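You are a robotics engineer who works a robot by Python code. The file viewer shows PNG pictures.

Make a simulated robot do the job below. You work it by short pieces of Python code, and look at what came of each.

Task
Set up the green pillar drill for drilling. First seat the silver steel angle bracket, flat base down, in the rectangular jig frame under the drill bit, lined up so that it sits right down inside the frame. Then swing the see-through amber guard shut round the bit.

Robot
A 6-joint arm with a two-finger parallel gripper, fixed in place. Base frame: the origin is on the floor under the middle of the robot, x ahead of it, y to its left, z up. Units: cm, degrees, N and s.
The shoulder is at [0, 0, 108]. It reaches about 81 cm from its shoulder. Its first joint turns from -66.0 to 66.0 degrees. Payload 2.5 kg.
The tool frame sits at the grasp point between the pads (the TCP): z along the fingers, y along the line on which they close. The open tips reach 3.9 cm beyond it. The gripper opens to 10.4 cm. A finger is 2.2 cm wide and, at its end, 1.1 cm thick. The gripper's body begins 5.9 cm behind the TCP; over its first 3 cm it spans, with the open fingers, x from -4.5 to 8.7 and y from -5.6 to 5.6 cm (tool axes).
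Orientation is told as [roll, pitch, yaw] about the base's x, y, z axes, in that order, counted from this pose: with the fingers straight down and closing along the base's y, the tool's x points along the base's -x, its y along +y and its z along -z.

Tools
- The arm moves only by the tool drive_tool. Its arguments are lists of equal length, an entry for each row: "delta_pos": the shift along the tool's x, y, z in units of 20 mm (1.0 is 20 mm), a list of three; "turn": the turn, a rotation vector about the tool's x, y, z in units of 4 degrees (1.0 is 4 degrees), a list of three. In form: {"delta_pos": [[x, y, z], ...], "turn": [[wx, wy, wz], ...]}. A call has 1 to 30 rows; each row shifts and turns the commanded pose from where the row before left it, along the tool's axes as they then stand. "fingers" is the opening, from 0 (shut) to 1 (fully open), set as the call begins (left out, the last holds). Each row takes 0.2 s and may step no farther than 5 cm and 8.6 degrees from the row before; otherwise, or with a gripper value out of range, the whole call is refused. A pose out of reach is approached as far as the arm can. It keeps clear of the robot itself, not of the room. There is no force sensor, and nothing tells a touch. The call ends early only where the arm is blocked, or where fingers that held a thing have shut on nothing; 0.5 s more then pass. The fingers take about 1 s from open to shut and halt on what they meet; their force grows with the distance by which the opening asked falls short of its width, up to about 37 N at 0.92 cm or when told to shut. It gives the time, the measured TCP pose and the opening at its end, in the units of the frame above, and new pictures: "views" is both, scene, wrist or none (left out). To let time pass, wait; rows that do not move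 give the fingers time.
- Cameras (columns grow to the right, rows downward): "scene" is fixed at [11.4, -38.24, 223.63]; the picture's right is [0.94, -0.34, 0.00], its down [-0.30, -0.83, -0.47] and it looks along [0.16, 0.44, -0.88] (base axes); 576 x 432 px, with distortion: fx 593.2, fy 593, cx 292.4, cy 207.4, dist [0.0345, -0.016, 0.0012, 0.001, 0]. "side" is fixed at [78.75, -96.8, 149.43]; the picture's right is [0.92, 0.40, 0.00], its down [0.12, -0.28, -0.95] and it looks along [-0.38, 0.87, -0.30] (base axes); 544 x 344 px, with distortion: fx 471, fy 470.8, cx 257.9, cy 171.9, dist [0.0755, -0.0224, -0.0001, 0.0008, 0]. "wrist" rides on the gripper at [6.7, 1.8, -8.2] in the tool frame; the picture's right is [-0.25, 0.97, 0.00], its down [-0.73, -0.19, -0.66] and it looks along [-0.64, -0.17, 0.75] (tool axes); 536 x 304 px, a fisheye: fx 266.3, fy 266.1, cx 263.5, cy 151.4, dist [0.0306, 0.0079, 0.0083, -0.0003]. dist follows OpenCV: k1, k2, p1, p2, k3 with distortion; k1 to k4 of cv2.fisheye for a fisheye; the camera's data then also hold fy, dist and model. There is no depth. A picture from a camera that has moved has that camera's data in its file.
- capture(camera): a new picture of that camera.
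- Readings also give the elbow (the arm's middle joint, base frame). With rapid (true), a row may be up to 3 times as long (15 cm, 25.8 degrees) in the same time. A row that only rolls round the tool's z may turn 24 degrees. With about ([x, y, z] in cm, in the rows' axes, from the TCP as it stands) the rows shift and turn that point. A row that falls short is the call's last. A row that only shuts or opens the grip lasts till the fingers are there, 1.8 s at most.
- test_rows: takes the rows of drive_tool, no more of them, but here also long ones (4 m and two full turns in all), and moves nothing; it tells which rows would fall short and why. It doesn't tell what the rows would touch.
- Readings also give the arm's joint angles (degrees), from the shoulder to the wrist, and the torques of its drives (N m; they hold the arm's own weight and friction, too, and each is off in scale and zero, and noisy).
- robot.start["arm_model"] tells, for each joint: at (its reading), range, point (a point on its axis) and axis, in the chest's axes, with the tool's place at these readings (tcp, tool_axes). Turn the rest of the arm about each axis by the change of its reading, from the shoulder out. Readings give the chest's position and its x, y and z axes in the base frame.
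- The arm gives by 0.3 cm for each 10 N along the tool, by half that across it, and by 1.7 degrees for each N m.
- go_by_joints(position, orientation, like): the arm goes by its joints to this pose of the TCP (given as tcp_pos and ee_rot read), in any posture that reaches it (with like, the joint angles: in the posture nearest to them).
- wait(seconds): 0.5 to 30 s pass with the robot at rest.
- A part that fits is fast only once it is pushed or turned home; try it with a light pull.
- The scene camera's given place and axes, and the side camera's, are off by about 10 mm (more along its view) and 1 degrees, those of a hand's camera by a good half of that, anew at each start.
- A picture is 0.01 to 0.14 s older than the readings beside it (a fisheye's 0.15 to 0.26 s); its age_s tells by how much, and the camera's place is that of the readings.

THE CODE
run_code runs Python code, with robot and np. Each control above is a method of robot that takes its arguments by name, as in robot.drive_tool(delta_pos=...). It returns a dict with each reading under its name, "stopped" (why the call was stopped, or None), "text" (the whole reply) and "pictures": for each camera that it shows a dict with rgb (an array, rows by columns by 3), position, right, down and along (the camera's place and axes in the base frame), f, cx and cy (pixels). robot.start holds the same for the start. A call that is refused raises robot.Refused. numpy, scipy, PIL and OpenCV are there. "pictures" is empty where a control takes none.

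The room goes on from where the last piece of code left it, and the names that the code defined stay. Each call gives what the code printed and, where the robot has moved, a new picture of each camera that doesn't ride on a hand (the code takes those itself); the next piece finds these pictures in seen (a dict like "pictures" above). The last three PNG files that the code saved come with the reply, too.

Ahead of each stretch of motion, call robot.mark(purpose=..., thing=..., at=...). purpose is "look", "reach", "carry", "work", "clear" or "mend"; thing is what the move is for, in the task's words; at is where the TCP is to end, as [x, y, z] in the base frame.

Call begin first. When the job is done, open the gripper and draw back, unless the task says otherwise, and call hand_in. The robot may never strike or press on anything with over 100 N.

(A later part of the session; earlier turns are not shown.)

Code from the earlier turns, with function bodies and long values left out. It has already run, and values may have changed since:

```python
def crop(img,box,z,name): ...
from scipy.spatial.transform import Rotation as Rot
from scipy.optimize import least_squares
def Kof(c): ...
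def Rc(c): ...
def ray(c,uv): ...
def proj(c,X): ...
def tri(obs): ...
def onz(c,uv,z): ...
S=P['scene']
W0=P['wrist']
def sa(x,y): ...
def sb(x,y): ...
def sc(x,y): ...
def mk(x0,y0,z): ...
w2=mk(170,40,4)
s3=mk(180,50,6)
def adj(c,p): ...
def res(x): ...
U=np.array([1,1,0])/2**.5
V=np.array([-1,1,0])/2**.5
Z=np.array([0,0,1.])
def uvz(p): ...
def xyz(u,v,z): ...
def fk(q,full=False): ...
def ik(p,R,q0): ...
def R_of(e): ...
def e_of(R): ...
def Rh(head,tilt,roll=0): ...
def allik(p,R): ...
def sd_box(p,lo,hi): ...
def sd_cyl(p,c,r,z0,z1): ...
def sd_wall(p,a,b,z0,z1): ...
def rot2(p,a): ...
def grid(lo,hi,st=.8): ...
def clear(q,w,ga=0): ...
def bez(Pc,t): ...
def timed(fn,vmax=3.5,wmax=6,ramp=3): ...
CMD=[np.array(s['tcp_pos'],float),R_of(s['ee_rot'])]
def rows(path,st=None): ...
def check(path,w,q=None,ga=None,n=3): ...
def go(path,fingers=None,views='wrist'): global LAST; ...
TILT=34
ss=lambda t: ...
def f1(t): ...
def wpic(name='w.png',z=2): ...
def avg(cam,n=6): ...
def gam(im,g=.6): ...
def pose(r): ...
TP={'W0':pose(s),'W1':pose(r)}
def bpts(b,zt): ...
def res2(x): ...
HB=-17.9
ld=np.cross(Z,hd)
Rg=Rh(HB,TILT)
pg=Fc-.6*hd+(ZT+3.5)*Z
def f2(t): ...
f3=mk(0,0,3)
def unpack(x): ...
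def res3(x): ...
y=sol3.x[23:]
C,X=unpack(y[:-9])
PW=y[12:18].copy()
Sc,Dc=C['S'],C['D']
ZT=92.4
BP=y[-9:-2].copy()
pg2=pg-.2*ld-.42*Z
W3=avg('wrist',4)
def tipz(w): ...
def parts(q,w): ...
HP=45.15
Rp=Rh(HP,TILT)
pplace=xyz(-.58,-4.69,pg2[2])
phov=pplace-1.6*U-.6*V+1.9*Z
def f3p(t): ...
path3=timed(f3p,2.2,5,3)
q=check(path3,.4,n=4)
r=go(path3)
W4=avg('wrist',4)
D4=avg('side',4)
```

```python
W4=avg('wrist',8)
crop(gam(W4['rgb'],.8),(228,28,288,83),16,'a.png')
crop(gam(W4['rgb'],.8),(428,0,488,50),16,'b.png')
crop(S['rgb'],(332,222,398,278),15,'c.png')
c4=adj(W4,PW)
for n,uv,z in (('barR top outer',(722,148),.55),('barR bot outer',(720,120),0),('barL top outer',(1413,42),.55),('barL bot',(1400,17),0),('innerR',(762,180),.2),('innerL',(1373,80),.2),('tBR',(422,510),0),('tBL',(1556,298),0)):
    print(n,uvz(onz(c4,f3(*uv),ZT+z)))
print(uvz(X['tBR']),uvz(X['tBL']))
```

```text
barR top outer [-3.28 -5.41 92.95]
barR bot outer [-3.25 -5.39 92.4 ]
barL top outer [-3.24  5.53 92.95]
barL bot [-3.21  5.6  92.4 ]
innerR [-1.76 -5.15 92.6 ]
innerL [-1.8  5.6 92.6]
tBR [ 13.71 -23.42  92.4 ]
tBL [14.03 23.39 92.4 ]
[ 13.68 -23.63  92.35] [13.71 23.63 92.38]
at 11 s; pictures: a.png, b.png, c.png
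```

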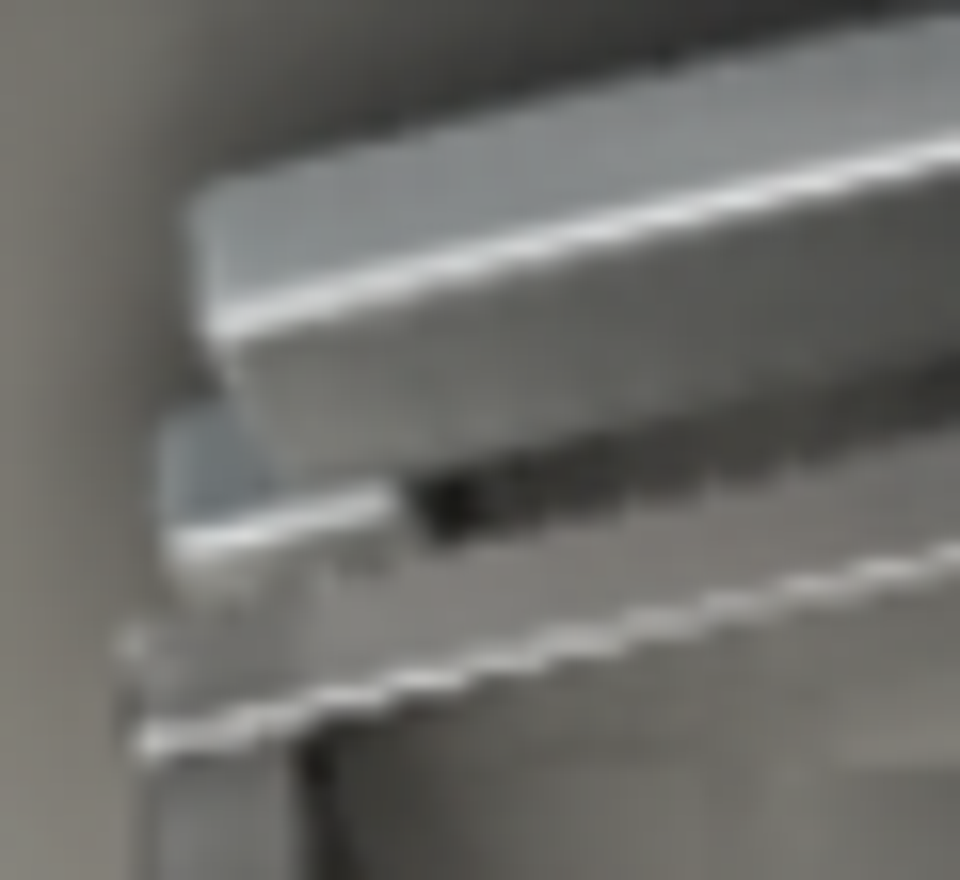

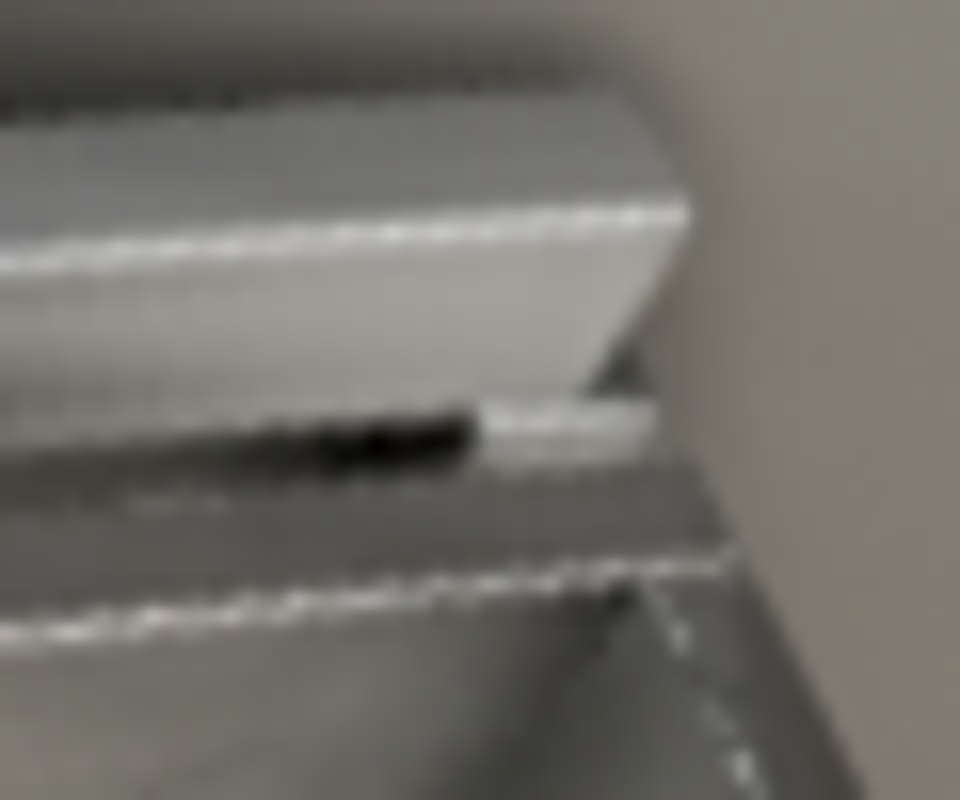

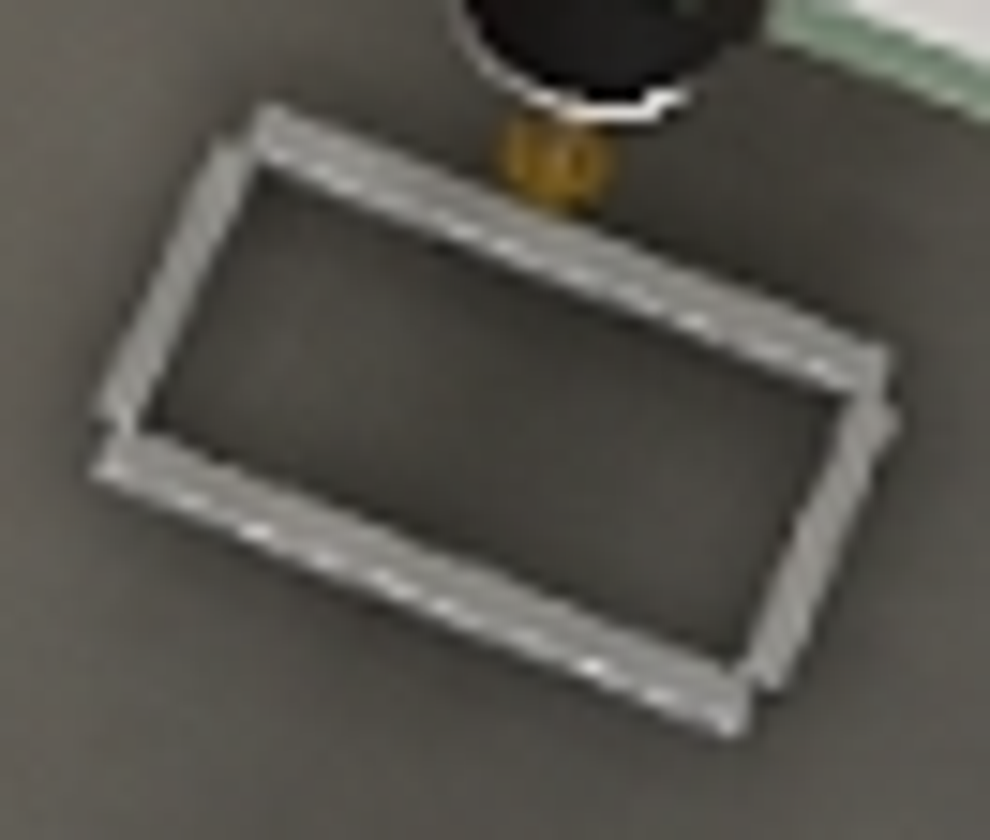

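```python
wa=mk(228,28,16);wb=mk(428,0,16);s5=mk(332,222,15)
for h in (.4,.5,.6):
    print('h',h)
    for n,uv,z in (('fo_R',wa(208,343),h),('fo_L',wb(693,213),h),('fi_R',wa(292,488),h),('fi_L',wb(585,403),h),('eo_R',wa(163,552),h),('ei_R',wa(400,492),h),('ei_L',wb(477,418),h),('eo_L',wb(657,410),h),('fb_R',wa(185,195),0),('fb_L',wb(622,88),0),('eb_R',wa(158,415),0)):
        print(' ',n,uvz(onz(c4,uv,ZT+z)))
print('scene')
for n,uv in (('BL',(266,99)),('BR',(893,349)),('FR',(740,722)),('FL',(92,461)),('iBL',(262,158)),('iBR',(848,388)),('iFR',(738,675)),('iFL',(140,428))): print(n,uvz(onz(Sc,s5(*uv),ZT+.5)))
# bracket pose from this picture
L,Wd,H1,H2=BP[3:]
M=np.array([[-Wd/2,-L/2,0],[-Wd/2,-L/2,.4],[-Wd/2,-L/2,H1],[-Wd/2,L/2,0],[-Wd/2,L/2,.4],[-Wd/2,L/2,H2],[Wd/2,L/2,H2],[0,0,.4]])
UVb=np.array([wa(115,632),wa(132,748),f3(738,461),wb(690,458),wb(745,560),f3(1466,190),f3(1324,333),f3(1076,239)])
def fitb(c,UV,M=M):
    f=lambda x:(proj(c,xyz(*x[:3])+M@Rot.from_euler('xyz',[x[3],x[4],45+x[5]],degrees=True).as_matrix().T)-UV).ravel()
    so=least_squares(f,[-1,0,94,0,0,0]);print('bracket',so.x,np.abs(so.fun).max());return so.x
fitb(c4,UVb);fitb(adj(W3,PW),UVb)
o,d=ray(c4,f3(1192,668));o=uvz(o);d=np.array([d@U,d@V,d[2]]);print('bit at u=0',o-d*o[0]/d[0])
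Wc=C['W0']
print('hinge',[ (x,e,uvz(x)) for x,e in [tri([(c4,f3(1451,667)),(Wc,w2(478,466))])]])
print('panel end',[ (x,e,uvz(x)) for x,e in [tri([(c4,f3(1471,656)),(Wc,w2(499,452))])]],onz(Wc,w2(539,781),120.25),onz(Wc,w2(520,892),124.5))
```

```text
h 0.4
  fo_R [-3.09 -5.44 92.8 ]
  fo_L [-3.11  5.7  92.8 ]
  fi_R [-2.32 -5.41 92.8 ]
  fi_L [-2.18  5.75 92.8 ]
  eo_R [-2.17 -5.85 92.8 ]
  ei_R [-2.17 -5.12 92.8 ]
  ei_L [-2.14  5.34 92.8 ]
  eo_L [-2.11  6.08 92.8 ]
  fb_R [-3.26 -5.42 92.4 ]
  fb_L [-3.23  5.59 92.4 ]
  eb_R [-2.3  -5.79 92.4 ]
h 0.5
  fo_R [-3.22 -5.41 92.9 ]
  fo_L [-3.24  5.57 92.9 ]
  fi_R [-2.46 -5.38 92.9 ]
  fi_L [-2.32  5.63 92.9 ]
  eo_R [-2.31 -5.82 92.9 ]
  ei_R [-2.31 -5.1  92.9 ]
  ei_L [-2.28  5.22 92.9 ]
  eo_L [-2.25  5.95 92.9 ]
  fb_R [-3.26 -5.42 92.4 ]
  fb_L [-3.23  5.59 92.4 ]
  eb_R [-2.3  -5.79 92.4 ]
h 0.6
  fo_R [-3.35 -5.38 93.  ]
  fo_L [-3.37  5.45 93.  ]
  fi_R [-2.6  -5.36 93.  ]
  fi_L [-2.46  5.5  93.  ]
  eo_R [-2.45 -5.78 93.  ]
  ei_R [-2.45 -5.08 93.  ]
  ei_L [-2.43  5.1  93.  ]
  eo_L [-2.39  5.82 93.  ]
  fb_R [-3.26 -5.42 92.4 ]
  fb_L [-3.23  5.59 92.4 ]
  eb_R [-2.3  -5.79 92.4 ]
scene
BL [ 3.77  5.59 92.9 ]
BR [ 3.76 -5.41 92.9 ]
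FR [-3.41 -5.45 92.9 ]
FL [-3.47  5.7  92.9 ]
iBL [ 2.74  5.24 92.9 ]
iBR [ 2.8  -4.99 92.9 ]
iFR [-2.67 -5.14 92.9 ]
iFL [-2.61  5.21 92.9 ]
bracket [-1.71 -0.64 94.38 -0.7  -0.27 -0.9 ] 0.982234176658892
bracket [ -0.95 -17.23  92.42  -0.52  -0.31 -63.85] 0.9779065509057858
bit at u=0 [  0.     0.05 101.21]
hinge [(array([ 44.5 ,  20.83, 103.29]), [0.03, 0.03], array([  5.96,   8.38, 103.29]))]
panel end [(array([ 44.1 ,  21.89, 103.2 ]), [0.07, 0.07], array([  6.42,   9.42, 103.2 ]))] [ 44.28  21.99 120.25] [ 44.12  21.01 124.5 ]
at 11 s; pictures: none, as the robot has not moved
```

```python
RCT=TP['W0'][1].T@Rc(W0)
def tool_of(c):
    Rt=Rc(c)@RCT.T;return c['position']-Rt@[6.7,1.8,-8.2],Rt
def cam_at(p,R):
    c=dict(W0);c['position']=p+R@[6.7,1.8,-8.2];c['right'],c['down'],c['along']=(R@RCT).T;return adj(c,PW)
for k,c in (('W3',W3),('W4',W4)):
    p,R=tool_of(c);print(k,p,uvz(p),e_of(R),uvz(TP[k][0]))
print('cmd',uvz(CMD[0]),uvz(pg2))
p3,R3=tool_of(W3);c3=adj(W3,PW)
BT=np.array([R3.T@(onz(c3,uv,ZT+m[2])-p3) for uv,m in zip(UVb,M)])
print(uvz(BT@Rp.T+pplace)-M)
p4,R4=tool_of(W4);print(uvz(BT@R4.T+p4)-M)
crop(gam(W3['rgb'],.7),(228,28,288,83),16,'a.png')
crop(gam(W3['rgb'],.7),(428,0,488,50),16,'b.png')
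```

```text
W3 [55.89 -6.46 95.46] [ -5.29 -18.96  95.46] [  0.18 -33.99 -18.09] [ -5.22 -19.02  95.39]
W4 [48.45  5.45 97.43] [-2.13 -5.28 97.43] [ -0.05 -33.95  44.98] [-2.25 -5.13 97.37]
cmd [-2.18 -5.29 97.31] [ -5.27 -19.    95.41]
[[-0.09 -0.05 92.35]
 [-0.2  -0.02 92.35]
 [-0.02 -0.04 92.35]
 [-0.08  0.01 92.32]
 [-0.2  -0.09 92.32]
 [-0.24 -0.12 92.32]
 [-0.07 -0.04 92.32]
 [-0.2  -0.02 92.34]]
[[-1.65 -0.64 94.37]
 [-1.75 -0.61 94.37]
 [-1.57 -0.63 94.37]
 [-1.61 -0.58 94.34]
 [-1.72 -0.68 94.34]
 [-1.76 -0.71 94.34]
 [-1.59 -0.65 94.34]
 [-1.74 -0.62 94.35]]
at 11 s; pictures: a.png, b.png
```

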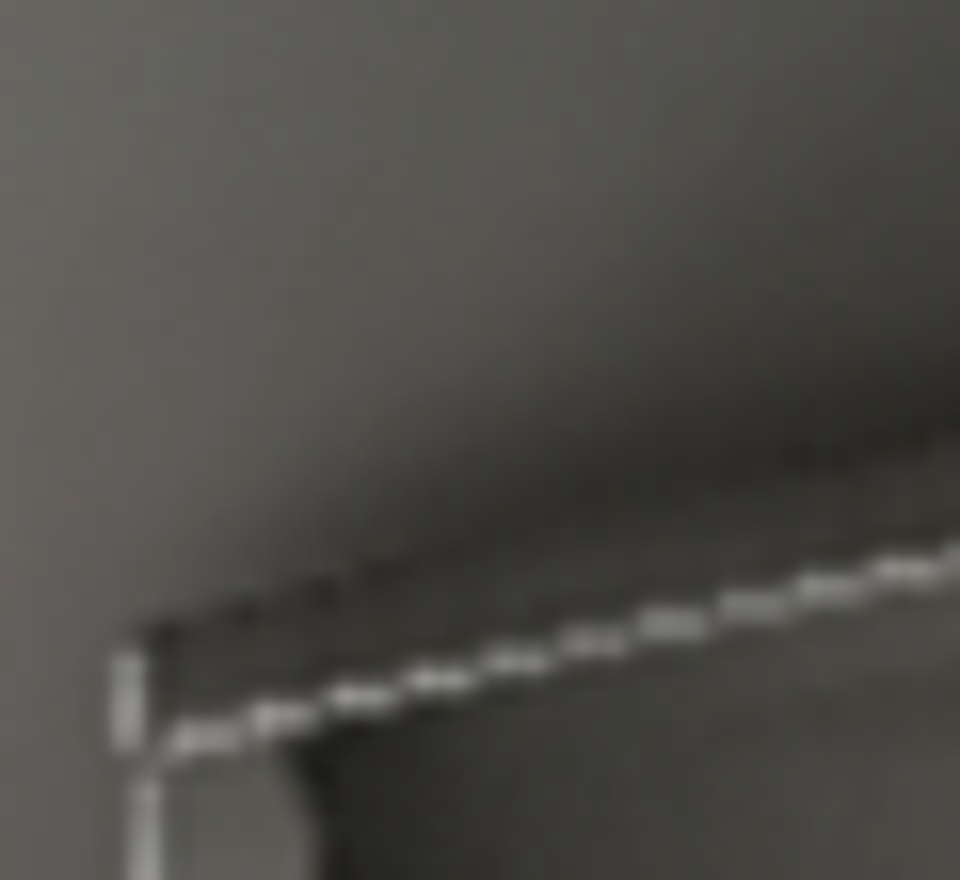

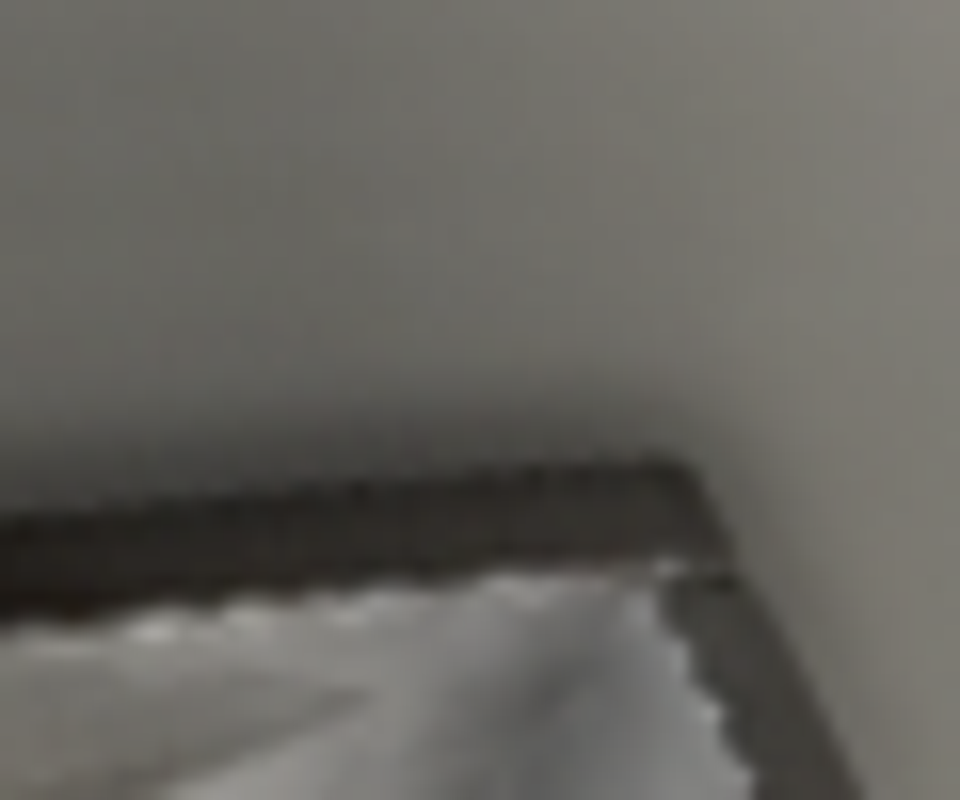

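```python
pplace=xyz(-.29,-4.61,95.41);Rp=Rh(45.1,TILT);pa=CMD[0].copy()
path4=timed(lambda t:(bez([pa,pplace+1.4*Z-.2*U,pplace+.75*Z],t),Rp),1.0,5,2);check(path4,.4)
robot.mark(purpose='carry',thing='silver steel angle bracket',at=pplace.round(1).tolist())
r=go(path4)
W5=avg('wrist',6);TP['W5']=pose(r);crop(gam(W5['rgb'],.8),(0,0,536,304),3,'w.png')
crop(gam(W5['rgb'],.8),(205,28,275,88),14,'a.png')
crop(gam(W5['rgb'],.8),(440,0,510,70),14,'b.png')
print(uvz(tool_of(W5)[0]))
```

```text
0 [-1.9 -5.2 97.2] [   4.   35.  106.   51.   34. -108.] 0.0 [('body-chuck', 1.7), ('body-bit', 2.5), ('fing-table', 2.6)]
1 [-1.5 -5.  97.1] [   3.   35.  105.   52.   33. -108.] 0.0 [('body-chuck', 1.4), ('body-bit', 2.0), ('fing-table', 2.4)]
2 [-0.8 -4.8 96.7] [   2.   36.  105.   52.   33. -108.] 0.0 [('body-chuck', 1.0), ('body-bit', 1.3), ('fing-table', 2.1)]
3 [-0.4 -4.6 96.4] [   2.   36.  105.   53.   32. -108.] 0.0 [('body-chuck', 0.8), ('body-bit', 0.9), ('fing-table', 1.8)]
4 [-0.3 -4.6 96.2] [   1.   37.  104.   53.   32. -108.] 0.0 [('body-chuck', 0.8), ('body-bit', 0.8), ('fing-table', 1.5)]
clock: 12.6
tcp_pos: [49.19, 7.28, 96.13]
ee_rot: [0.0, -33.8, 45.0]
width: 0.4
joint angles: [1.2, 36.7, 0.0, 104.5, 53.2, 31.7, -107.3]
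joint torques: [0.11, -12.83, 0.51, -4.2, 0.45, 0.17, -0.02]
elbow: [21.86, -0.87, 132.77]
joints allow a turn about the tool's z of: [280.0, -60.0]
chest position: [0.05, 0.01, 107.99]
chest axes: [[1.0, 0.0, 0.0], [0.0, 1.0, 0.0], [0.0, 0.0, 1.0]]
stopped None err [-0.08  0.05 -0.03] [-0.14  0.14 -0.1 ]
[-0.25 -4.57 96.31]
at 13 s; pictures: scene, side, w.png, a.png, b.png
```

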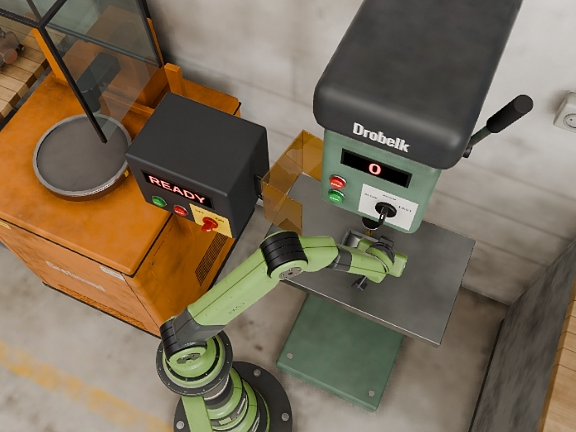

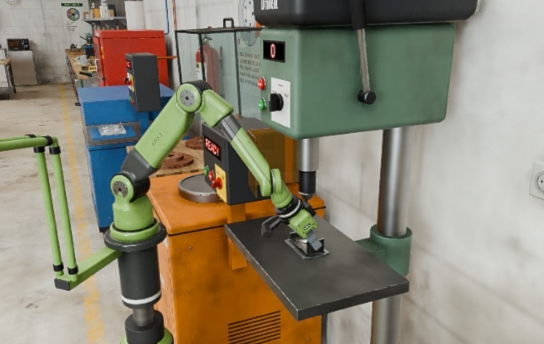

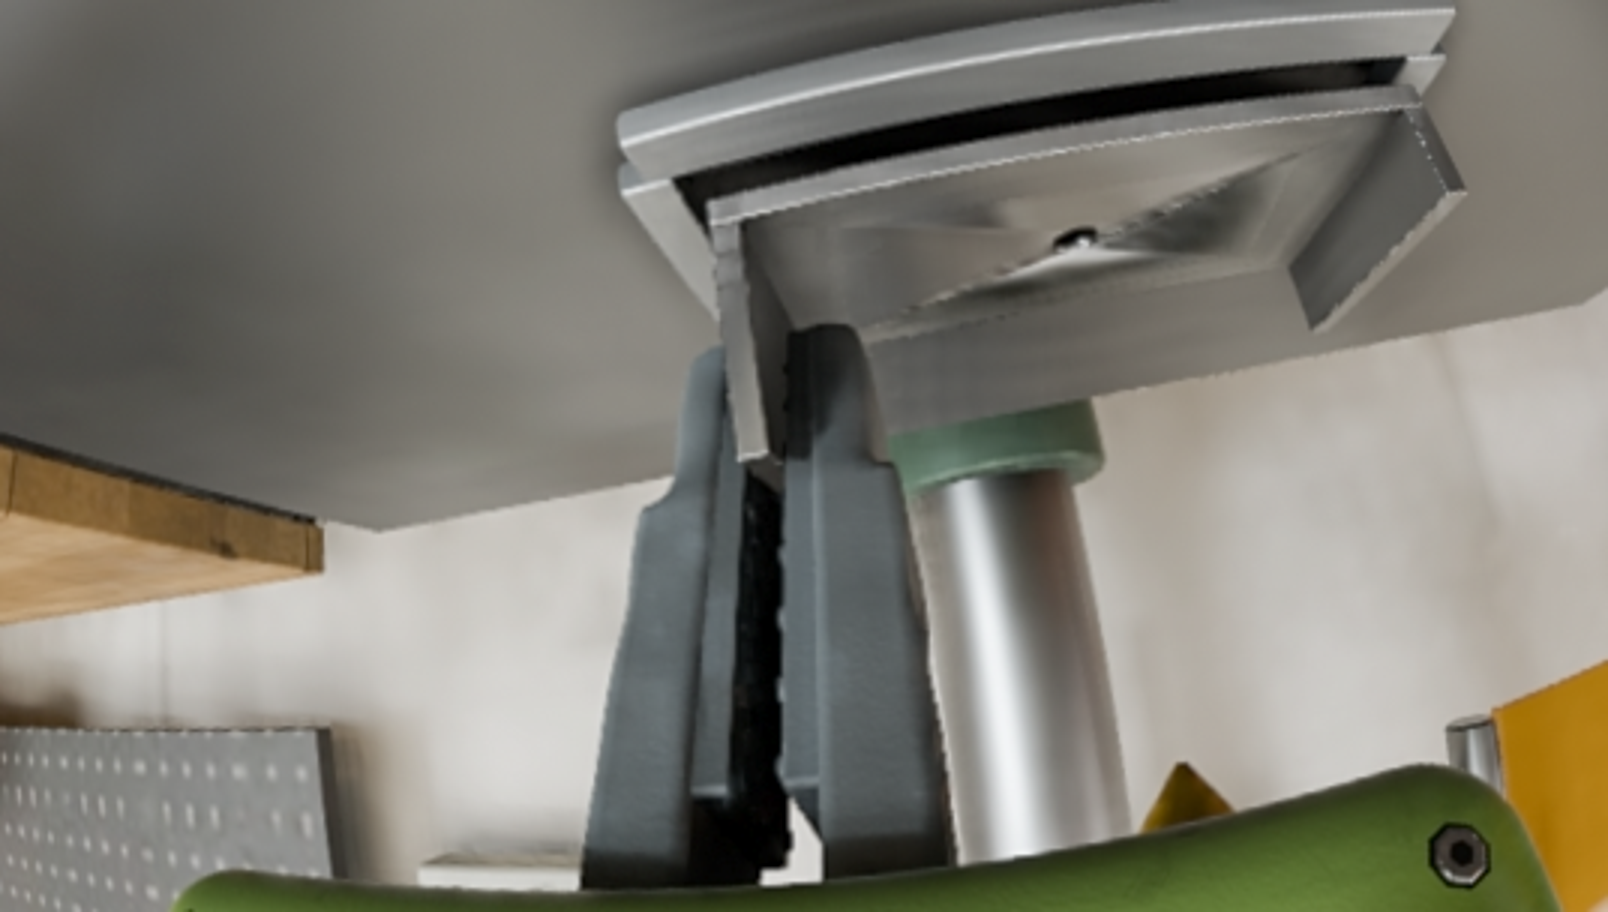

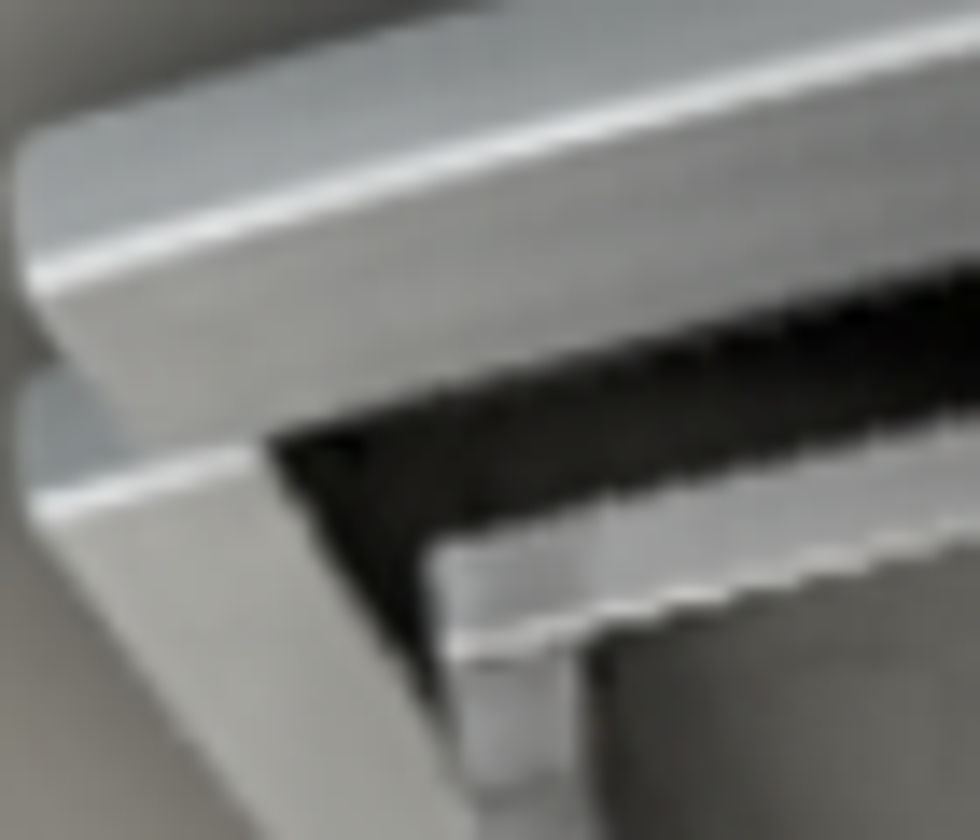

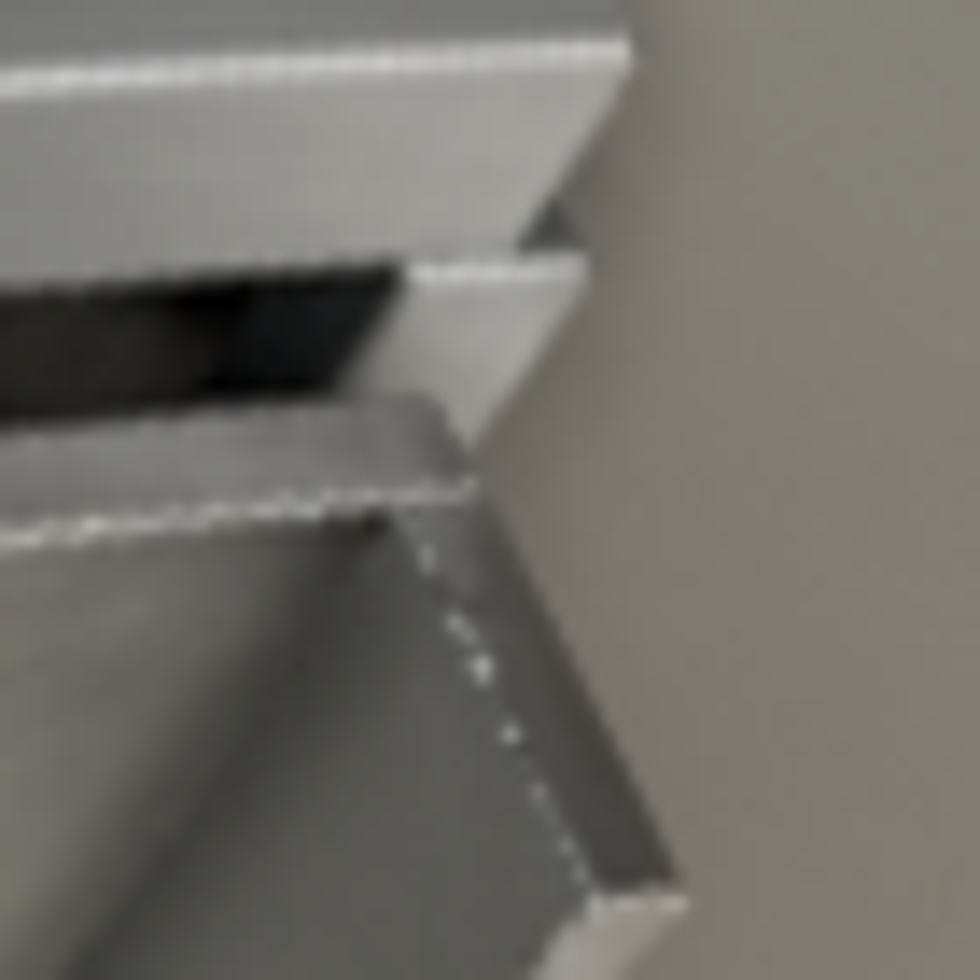

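```python
wa5=mk(205,28,14);wb5=mk(440,0,14);c5=adj(W5,PW);p5,R5=tool_of(W5)
for dz in (0,.08,.15):
    print('dz',dz)
    for n,uv in (('fo_R',wa5(25,295)),('fo_L',wb5(636,48)),('ei_R',wa5(265,440)),('ei_R2',wa5(440,715)),('ei_L',wb5(410,262)),('ei_L2',wb5(330,398))):
        print(' ',n,uvz(onz(c5,uv,ZT+.5+dz)))
print(uvz(BT@R5.T+p5))
for n,a,b in (('fo_R',wa(208,343),wa5(25,295)),('fo_L',wb(693,213),wb5(636,48))): print(uvz(tri([(c4,a),(c5,b)])[0]))
```

```text
dz 0
  fo_R [-3.33 -5.49 92.9 ]
  fo_L [-3.33  5.35 92.9 ]
  ei_R [-2.45 -5.16 92.9 ]
  ei_R2 [-0.83 -5.16 92.9 ]
  ei_L [-2.41  5.01 92.9 ]
  ei_L2 [-1.74  5.04 92.9 ]
dz 0.08
  fo_R [-3.43 -5.46 92.98]
  fo_L [-3.43  5.24 92.98]
  ei_R [-2.55 -5.13 92.98]
  ei_R2 [-0.96 -5.13 92.98]
  ei_L [-2.52  4.91 92.98]
  ei_L2 [-1.86  4.94 92.98]
dz 0.15
  fo_R [-3.51 -5.43 93.05]
  fo_L [-3.51  5.15 93.05]
  ei_R [-2.65 -5.1  93.05]
  ei_R2 [-1.07 -5.1  93.05]
  ei_L [-2.61  4.82 93.05]
  ei_L2 [-1.96  4.85 93.05]
[[-2.23 -4.81 93.25]
 [-2.33 -4.77 93.65]
 [-2.15 -4.8  96.66]
 [-2.18  5.03 93.25]
 [-2.3   4.93 93.65]
 [-2.34  4.9  95.01]
 [ 2.74  4.96 95.  ]
 [ 0.14  0.1  93.65]]
[-4.   -5.24 93.48]
[-2.41  6.38 92.18]
at 13 s; pictures: none, as the robot has not moved
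```

```python
pplace=xyz(-.33,-4.72,95.33)
robot.mark(purpose='carry',thing='silver steel angle bracket',at=pplace.round(1).tolist())
r=go([(pplace+z*Z,Rp) for z in (.68,.4,.15,0)])
W6=avg('wrist',6);TP['W6']=pose(r);crop(gam(W6['rgb'],.8),(0,0,536,304),3,'w.png')
crop(gam(W6['rgb'],.8),(205,38,275,98),14,'a.png')
crop(gam(W6['rgb'],.8),(440,0,510,70),14,'b.png')
print(uvz(tool_of(W6)[0]))
```

```text
clock: 13.6
tcp_pos: [49.31, 7.09, 95.48]
ee_rot: [-0.1, -33.9, 44.9]
width: 0.4
joint angles: [1.5, 37.8, 0.0, 104.4, 55.1, 31.4, -109.5]
joint torques: [0.18, -11.2, 0.5, -4.03, 0.26, 0.2, 0.05]
elbow: [22.48, -0.93, 132.45]
joints allow a turn about the tool's z of: [280.0, -60.0]
chest position: [0.05, 0.01, 107.99]
chest axes: [[1.0, 0.0, 0.0], [0.0, 1.0, 0.0], [0.0, 0.0, 1.0]]
stopped None err [-0.01 -0.03  0.15] [-0.13  0.01 -0.26]
[-0.38 -4.73 95.4 ]
at 14 s; pictures: scene, side, w.png, a.png, b.png
```

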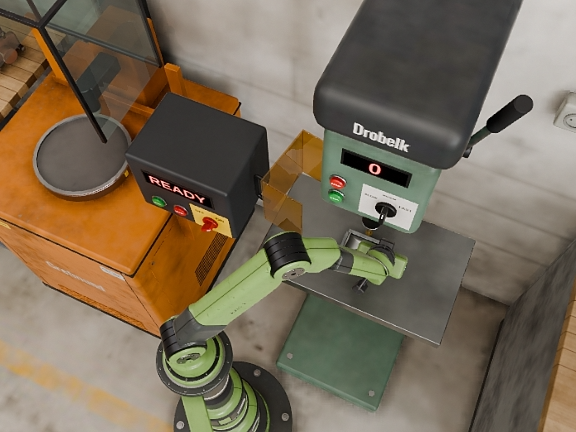

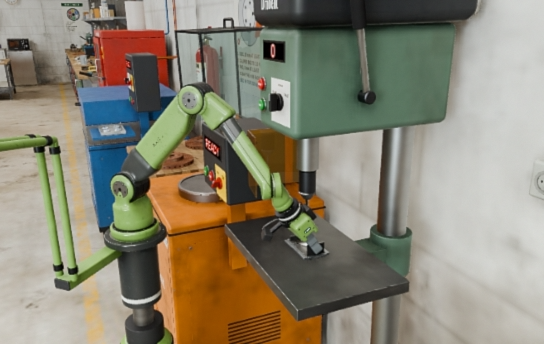

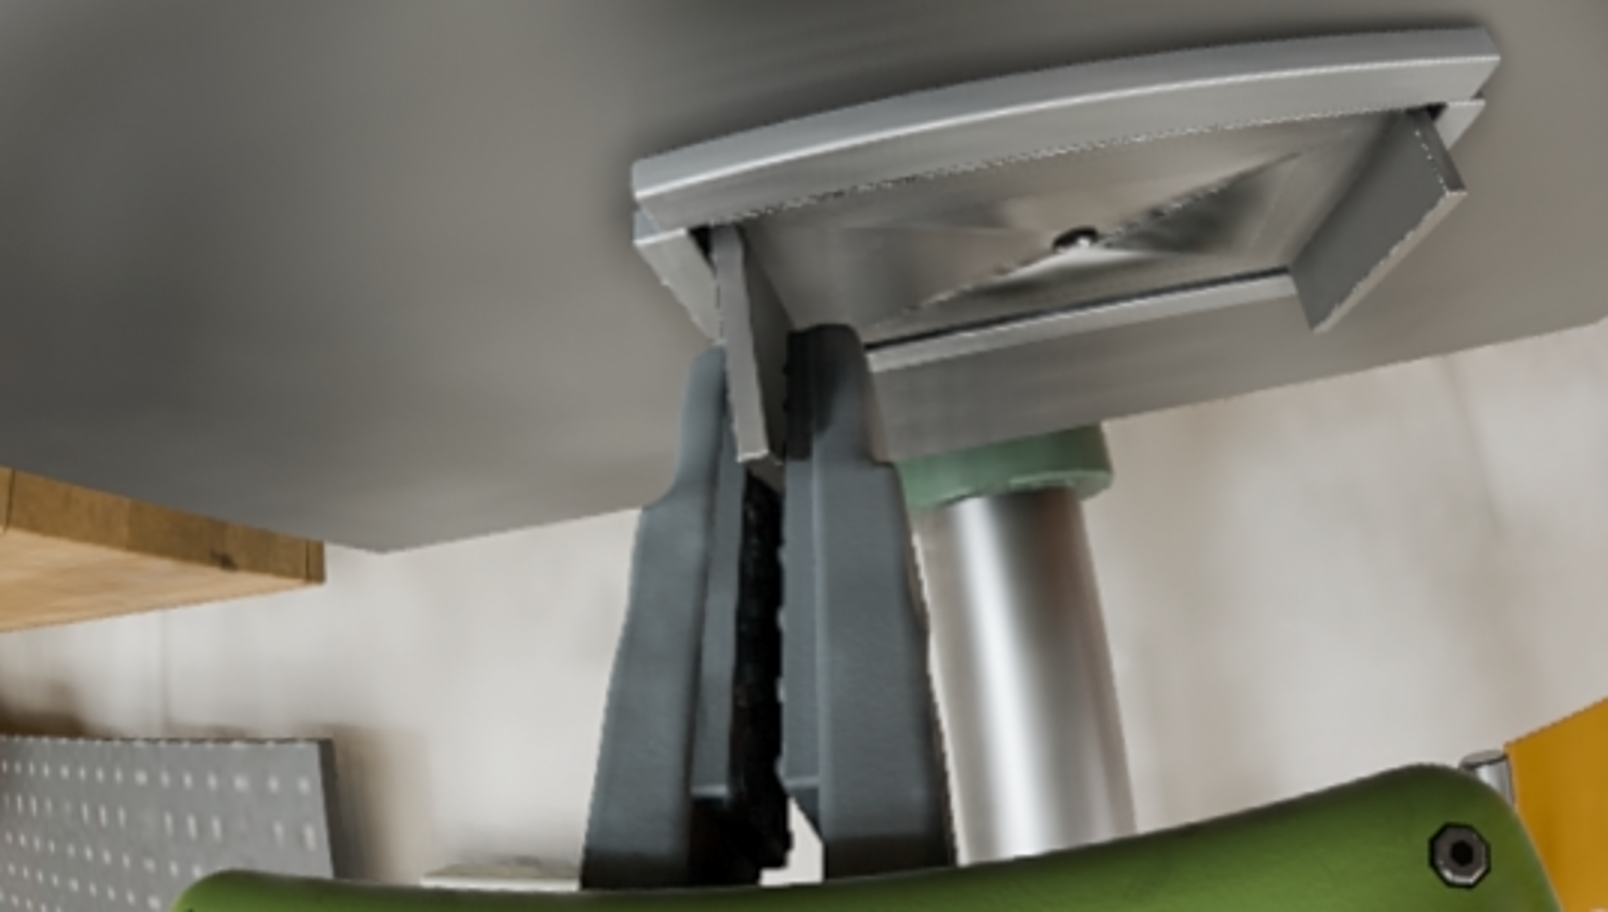

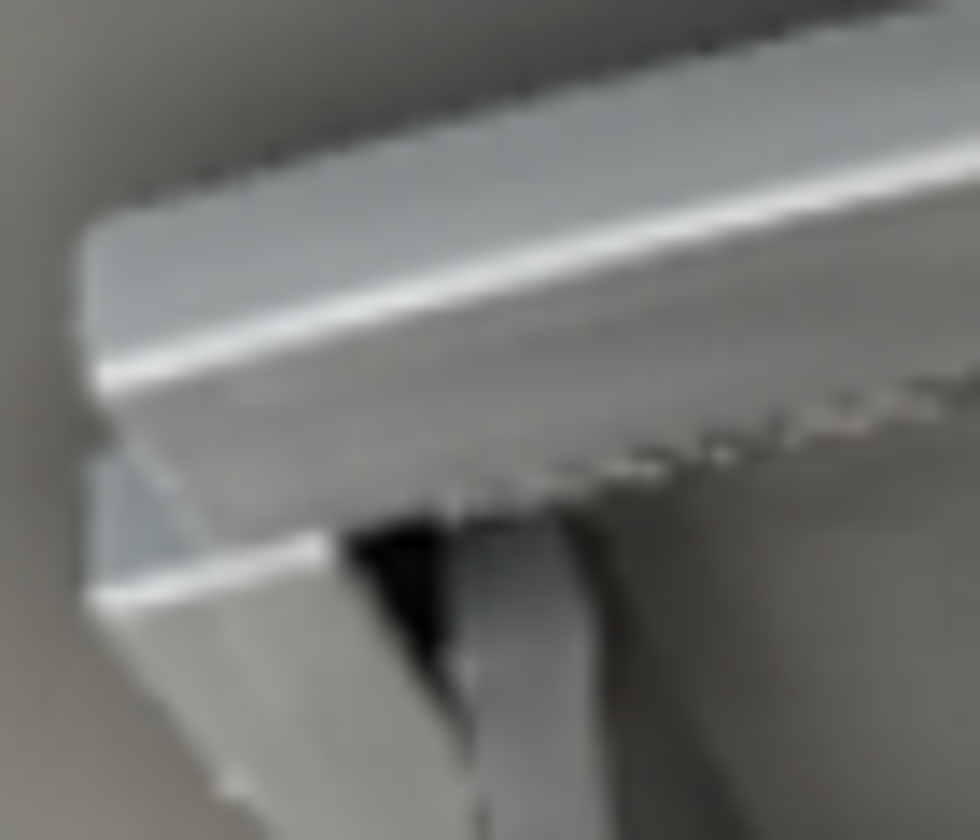

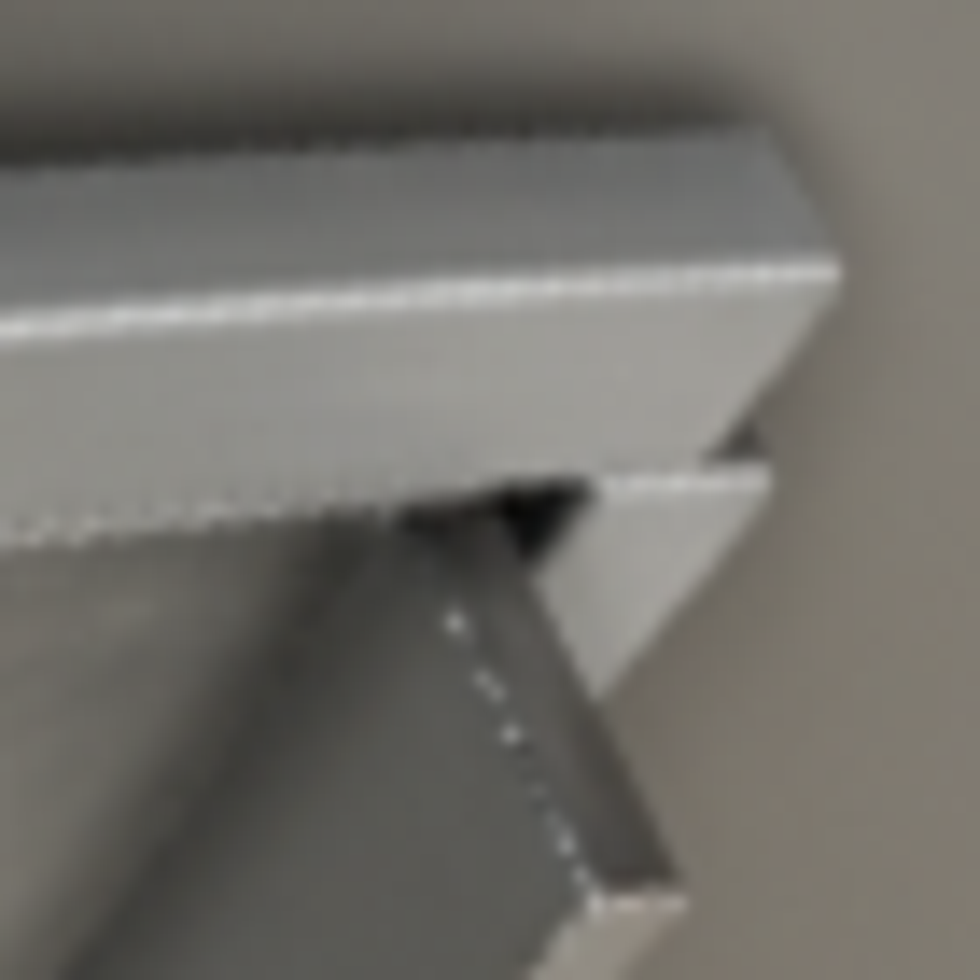

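```python
c6=adj(W6,PW)
print('hinge',tri([(c4,f3(1449,668)),(c5,f3(1469,722)),(c6,f3(1482,757)),(Wc,w2(478,464))]))
print('panel end',tri([(c4,f3(1469,656)),(c5,f3(1492,708)),(c6,f3(1506,743)),(Wc,w2(499,452))]))
s6=mk(235,150,15);w7=mk(250,10,8)
for k,o in {'h_top':[(Sc,s6(305,385)),(Wc,w7(530,668))],'h_bot':[(Sc,s6(338,685)),(Wc,w7(440,418))],'foot':[(Sc,s6(525,778)),(Wc,w7(298,556))]}.items(): print(k,*tri(o))
print('top foot',onz(Wc,w7(350,850),115.7))
GP=np.array([X['g_free_top'][:2],X['g_c1_top'][:2],X['g_c2_top'][:2],[44.15,21.92]]);HG=np.array([44.5,20.83])
print('box',uvz(X['boxTF']),uvz(onz(Sc,s3(512,463),117.0)), uvz(onz(Wc,sc(540,66),116.8)))
for a in (0,95,100): print(a,uvz(np.c_[rot2(GP,a),np.zeros(4)])[:,:2].tolist())
HC=np.array([25.05,26.2]);HZ=115.5;H0=-54.8
def gpose(a,hc=None):
    hc=HC if hc is None else hc
    R=Rh(H0+a,10+42*ss(a/80));return np.r_[rot2(hc,a),HZ]-.3*R[:,2],R
ph,Rhd=gpose(0);phpre=ph-4.5*Rhd[:,2]
pa=CMD[0].copy()
def f5(t):
    p=bez([pa,pa-11*U+8*Z,xyz(-29,-3,104),xyz(-27,14,124),xyz(-12,27,130),phpre+[0,0,6],phpre],t)
    k=ss((t-.08)/.75);return p,Rh(45.1+(H0-45.1)*k,TILT+(10-TILT)*ss((t-.05)/.75))
path5=timed(f5,4,7,3);q=check(path5,3)
print(robot.test_rows(**rows(path5))['text'])
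aa=np.arange(0,101,10);check([gpose(a) for a in aa],1.5,q,aa,n=4)
```

```text
hinge (array([ 44.59,  20.82, 103.19]), [0.11, 0.12, 0.04, 0.06])
panel end (array([ 44.2 ,  21.88, 103.16]), [0.07, 0.13, 0.03, 0.13])
h_top [ 24.89  26.4  115.92] [0.07, 0.07]
h_bot [ 24.84  26.25 107.58] [0.17, 0.17]
foot [ 26.86  23.6  107.61] [0.04, 0.04]
top foot [ 27.32  23.68 115.7 ]
box [-11.55  28.54 117.23] [  7.73  29.43 117.  ] [-11.25  29.27 116.8 ]
0 [[-8.528125489927788, 13.144461235486931], [-6.85355697361571, 23.10409957510972], [8.462559441710964, 20.488278258707957], [6.477098115668776, 9.404520189781083]]
95 [[2.475956958733348, -6.455272174908212], [-7.591730212931169, -5.655115574354638], [-6.320750388563759, 9.830702243675896], [4.893874991200753, 8.818809364339135]]
100 [[3.782718413569804, -6.701912964647924], [-6.316396411724365, -6.782257954730828], [-6.399931003293334, 8.755404841815903], [4.86021161659286, 8.724781524993947]]
0 [-1.1 -4.7 95.9] [   2.   37.  106.   55.   32. -111.] 0.0 [('fing-table', 0.9), ('body-chuck', 1.4), ('body-bit', 1.6)]
1 [-2.8 -4.7 96.9] [   4.   34.  108.   54.   33. -112.] 0.0 [('fing-table', 2.0), ('body-chuck', 2.0), ('body-bit', 2.9)]
2 [-5.4 -4.5 98.4] [   7.   30.  112.   52.   35. -113.] 0.0 [('body-chuck', 3.4), ('fing-table', 3.4), ('fing-bit', 4.7)]
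3 [ -8.9  -4.  100.2] [  11.   24.  117.   49.   37. -113.] 0.0 [('fing-table', 5.3), ('body-chuck', 6.4), ('fing-bit', 6.6)]
4 [-12.2  -3.1 102.2] [  13.   18.  122.   45.   38. -109.] 0.0 [('fing-table', 7.2), ('body-quill', 9.0), ('wrist-knobs', 9.1)]
5 [-15.1  -1.6 104.4] [  15.   10.  127.   39.   37. -100.] 0.0 [('fing-table', 9.4), ('wrist-knobs', 9.8), ('fore-knobs', 10.6)]
6 [-17.4   0.1 106.7] [ 15.   2. 130.  29.  38. -84.] 0.0 [('wrist-knobs', 10.3), ('body-guard', 10.7), ('fore-knobs', 11.1)]
7 [-18.9   2.  108.8] [ 13.  -5. 132.  18.  39. -66.] 0.0 [('body-guard', 10.2), ('wrist-knobs', 10.4), ('body-head', 10.8)]
8 [-19.8   3.8 110.7] [  9. -11. 132.   6.  43. -48.] 0.0 [('body-guard', 9.6), ('body-knobs', 10.2), ('wrist-knobs', 10.3)]
9 [-20.3   5.7 112.6] [  3. -16. 130.  -5.  49. -30.] 0.0 [('body-guard', 8.8), ('body-knobs', 9.0), ('body-head', 9.5)]
10 [-20.5   7.6 114.4] [ -4. -19. 128. -16.  56. -13.] 0.0 [('body-knobs', 7.9), ('body-guard', 8.0), ('body-head', 8.5)]
11 [-20.3   9.6 116.1] [-12. -20. 125. -24.  65.   1.] 0.0 [('body-knobs', 7.2), ('body-guard', 7.4), ('body-head', 7.7)]
12 [-19.8  11.5 117.8] [-19. -20. 121. -31.  74.  13.] 0.0 [('body-knobs', 6.9), ('body-head', 7.2), ('body-guard', 7.4)]
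13 [-19.1  13.5 119.4] [-27. -19. 116. -37.  83.  24.] 0.0 [('body-knobs', 6.8), ('fing-guard', 7.2), ('body-head', 7.2)]
14 [-18.1  15.5 120.8] [-33. -16. 111. -41.  92.  32.] 0.0 [('fing-guard', 6.4), ('body-knobs', 7.1), ('body-head', 7.3)]
15 [-16.8  17.5 122.2] [-38. -13. 105. -44. 100.  40.] 0.0 [('fing-guard', 5.6), ('body-head', 7.3), ('body-knobs', 8.0)]
16 [-15.2  19.5 123.4] [-43.  -9.  99. -47. 107.  47.] 0.0 [('fing-guard', 4.5), ('body-head', 7.7), ('wrist-cover', 8.0)]
17 [-13.2  21.6 124.5] [-47.  -4.  92. -49. 113.  54.] 0.0 [('fing-guard', 3.5), ('fing-box', 7.9), ('body-head', 8.5)]
18 [-10.4  23.9 125.1] [-50.   2.  84. -50. 119.  60.] 0.0 [('fing-guard', 2.4), ('fing-box', 6.6), ('body-head', 10.1)]
19 [ -7.   25.8 124.7] [-52.   8.  77. -51. 121.  65.] 0.0 [('fing-guard', 2.3), ('fing-box', 5.2), ('body-guard', 10.5)]
20 [ -4.7  26.6 123. ] [-53.  12.  76. -49. 117.  68.] 0.0 [('fing-guard', 2.2), ('fing-box', 3.3), ('body-guard', 9.0)]
21 [ -4.   26.8 121.2] [-53.  13.  78. -46. 112.  71.] 0.0 [('fing-box', 1.6), ('fing-guard', 2.4), ('body-guard', 7.3)]
22 [ -3.9  26.8 120.2] [-53.  13.  80. -45. 109.  73.] 0.0 [('fing-box', 0.9), ('fing-guard', 2.4), ('body-guard', 6.4)]
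every row is in reach
0 [ -4.   26.  115.8] [-52.  13.  89. -39.  97.  79.] 0.0 [('fing-box', 0.9), ('fing-guard', 1.7), ('body-guard', 1.9), ('cam-box', 2.8)]
1 [ -6.9  24.  115.8] [-50.   7.  98. -39.  91.  71.] 0.0 [('fing-guard', 1.6), ('body-guard', 2.0), ('cam-box', 2.5), ('fing-box', 3.2)]
2 [ -9.4  21.6 115.8] [-49.   1. 106. -42.  86.  64.] 0.0 [('fing-guard', 1.5), ('cam-box', 1.7), ('body-guard', 2.3), ('body-box', 4.0)]
3 [-11.5  18.7 115.8] [-48.  -6. 115. -46.  78.  60.] 0.0 [('cam-box', 0.5), ('fing-guard', 1.3), ('body-guard', 2.9), ('body-box', 4.6)]
4 [-13.   15.6 115.8] [-44. -12. 123. -50.  66.  56.] 0.0 [('fing-guard', 1.2), ('cam-box', 3.5), ('body-guard', 3.6), ('body-head', 6.0)]
5 [-14.   12.2 115.7] [-36. -18. 132. -50.  49.  51.] 0.0 [('fing-guard', 1.1), ('body-guard', 4.4), ('body-head', 5.2), ('body-knobs', 7.6)]
6 [-14.4   8.7 115.7] [-19. -21. 137. -34.  25.  30.] 0.0 [('fing-guard', 1.0), ('body-guard', 5.1), ('body-head', 5.2), ('body-knobs', 6.8)]
7 [-14.1   5.1 115.7] [ -0. -18. 138.  43.  18. -60.] 0.0 [('fing-guard', 1.0), ('body-guard', 5.6), ('body-head', 5.8), ('body-knobs', 6.3)]
8 [-13.3   1.7 115.7] [  12.  -10.  133.   61.   36. -101.] 0.0 [('fing-guard', 0.9), ('body-head', 5.7), ('body-guard', 5.8), ('body-knobs', 6.2)]
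9 [-11.8  -1.5 115.7] [  18.   -0.  123.   55.   50. -113.] 0.0 [('fing-guard', 0.9), ('body-head', 4.7), ('body-knobs', 5.7), ('body-guard', 5.8)]
10 [ -9.8  -4.5 115.7] [  20.   10.  111.   47.   62. -120.] 0.0 [('fing-guard', 0.9), ('body-head', 3.2), ('body-knobs', 4.7), ('fing-quill', 5.0)]
at 14 s; pictures: scene, side
```

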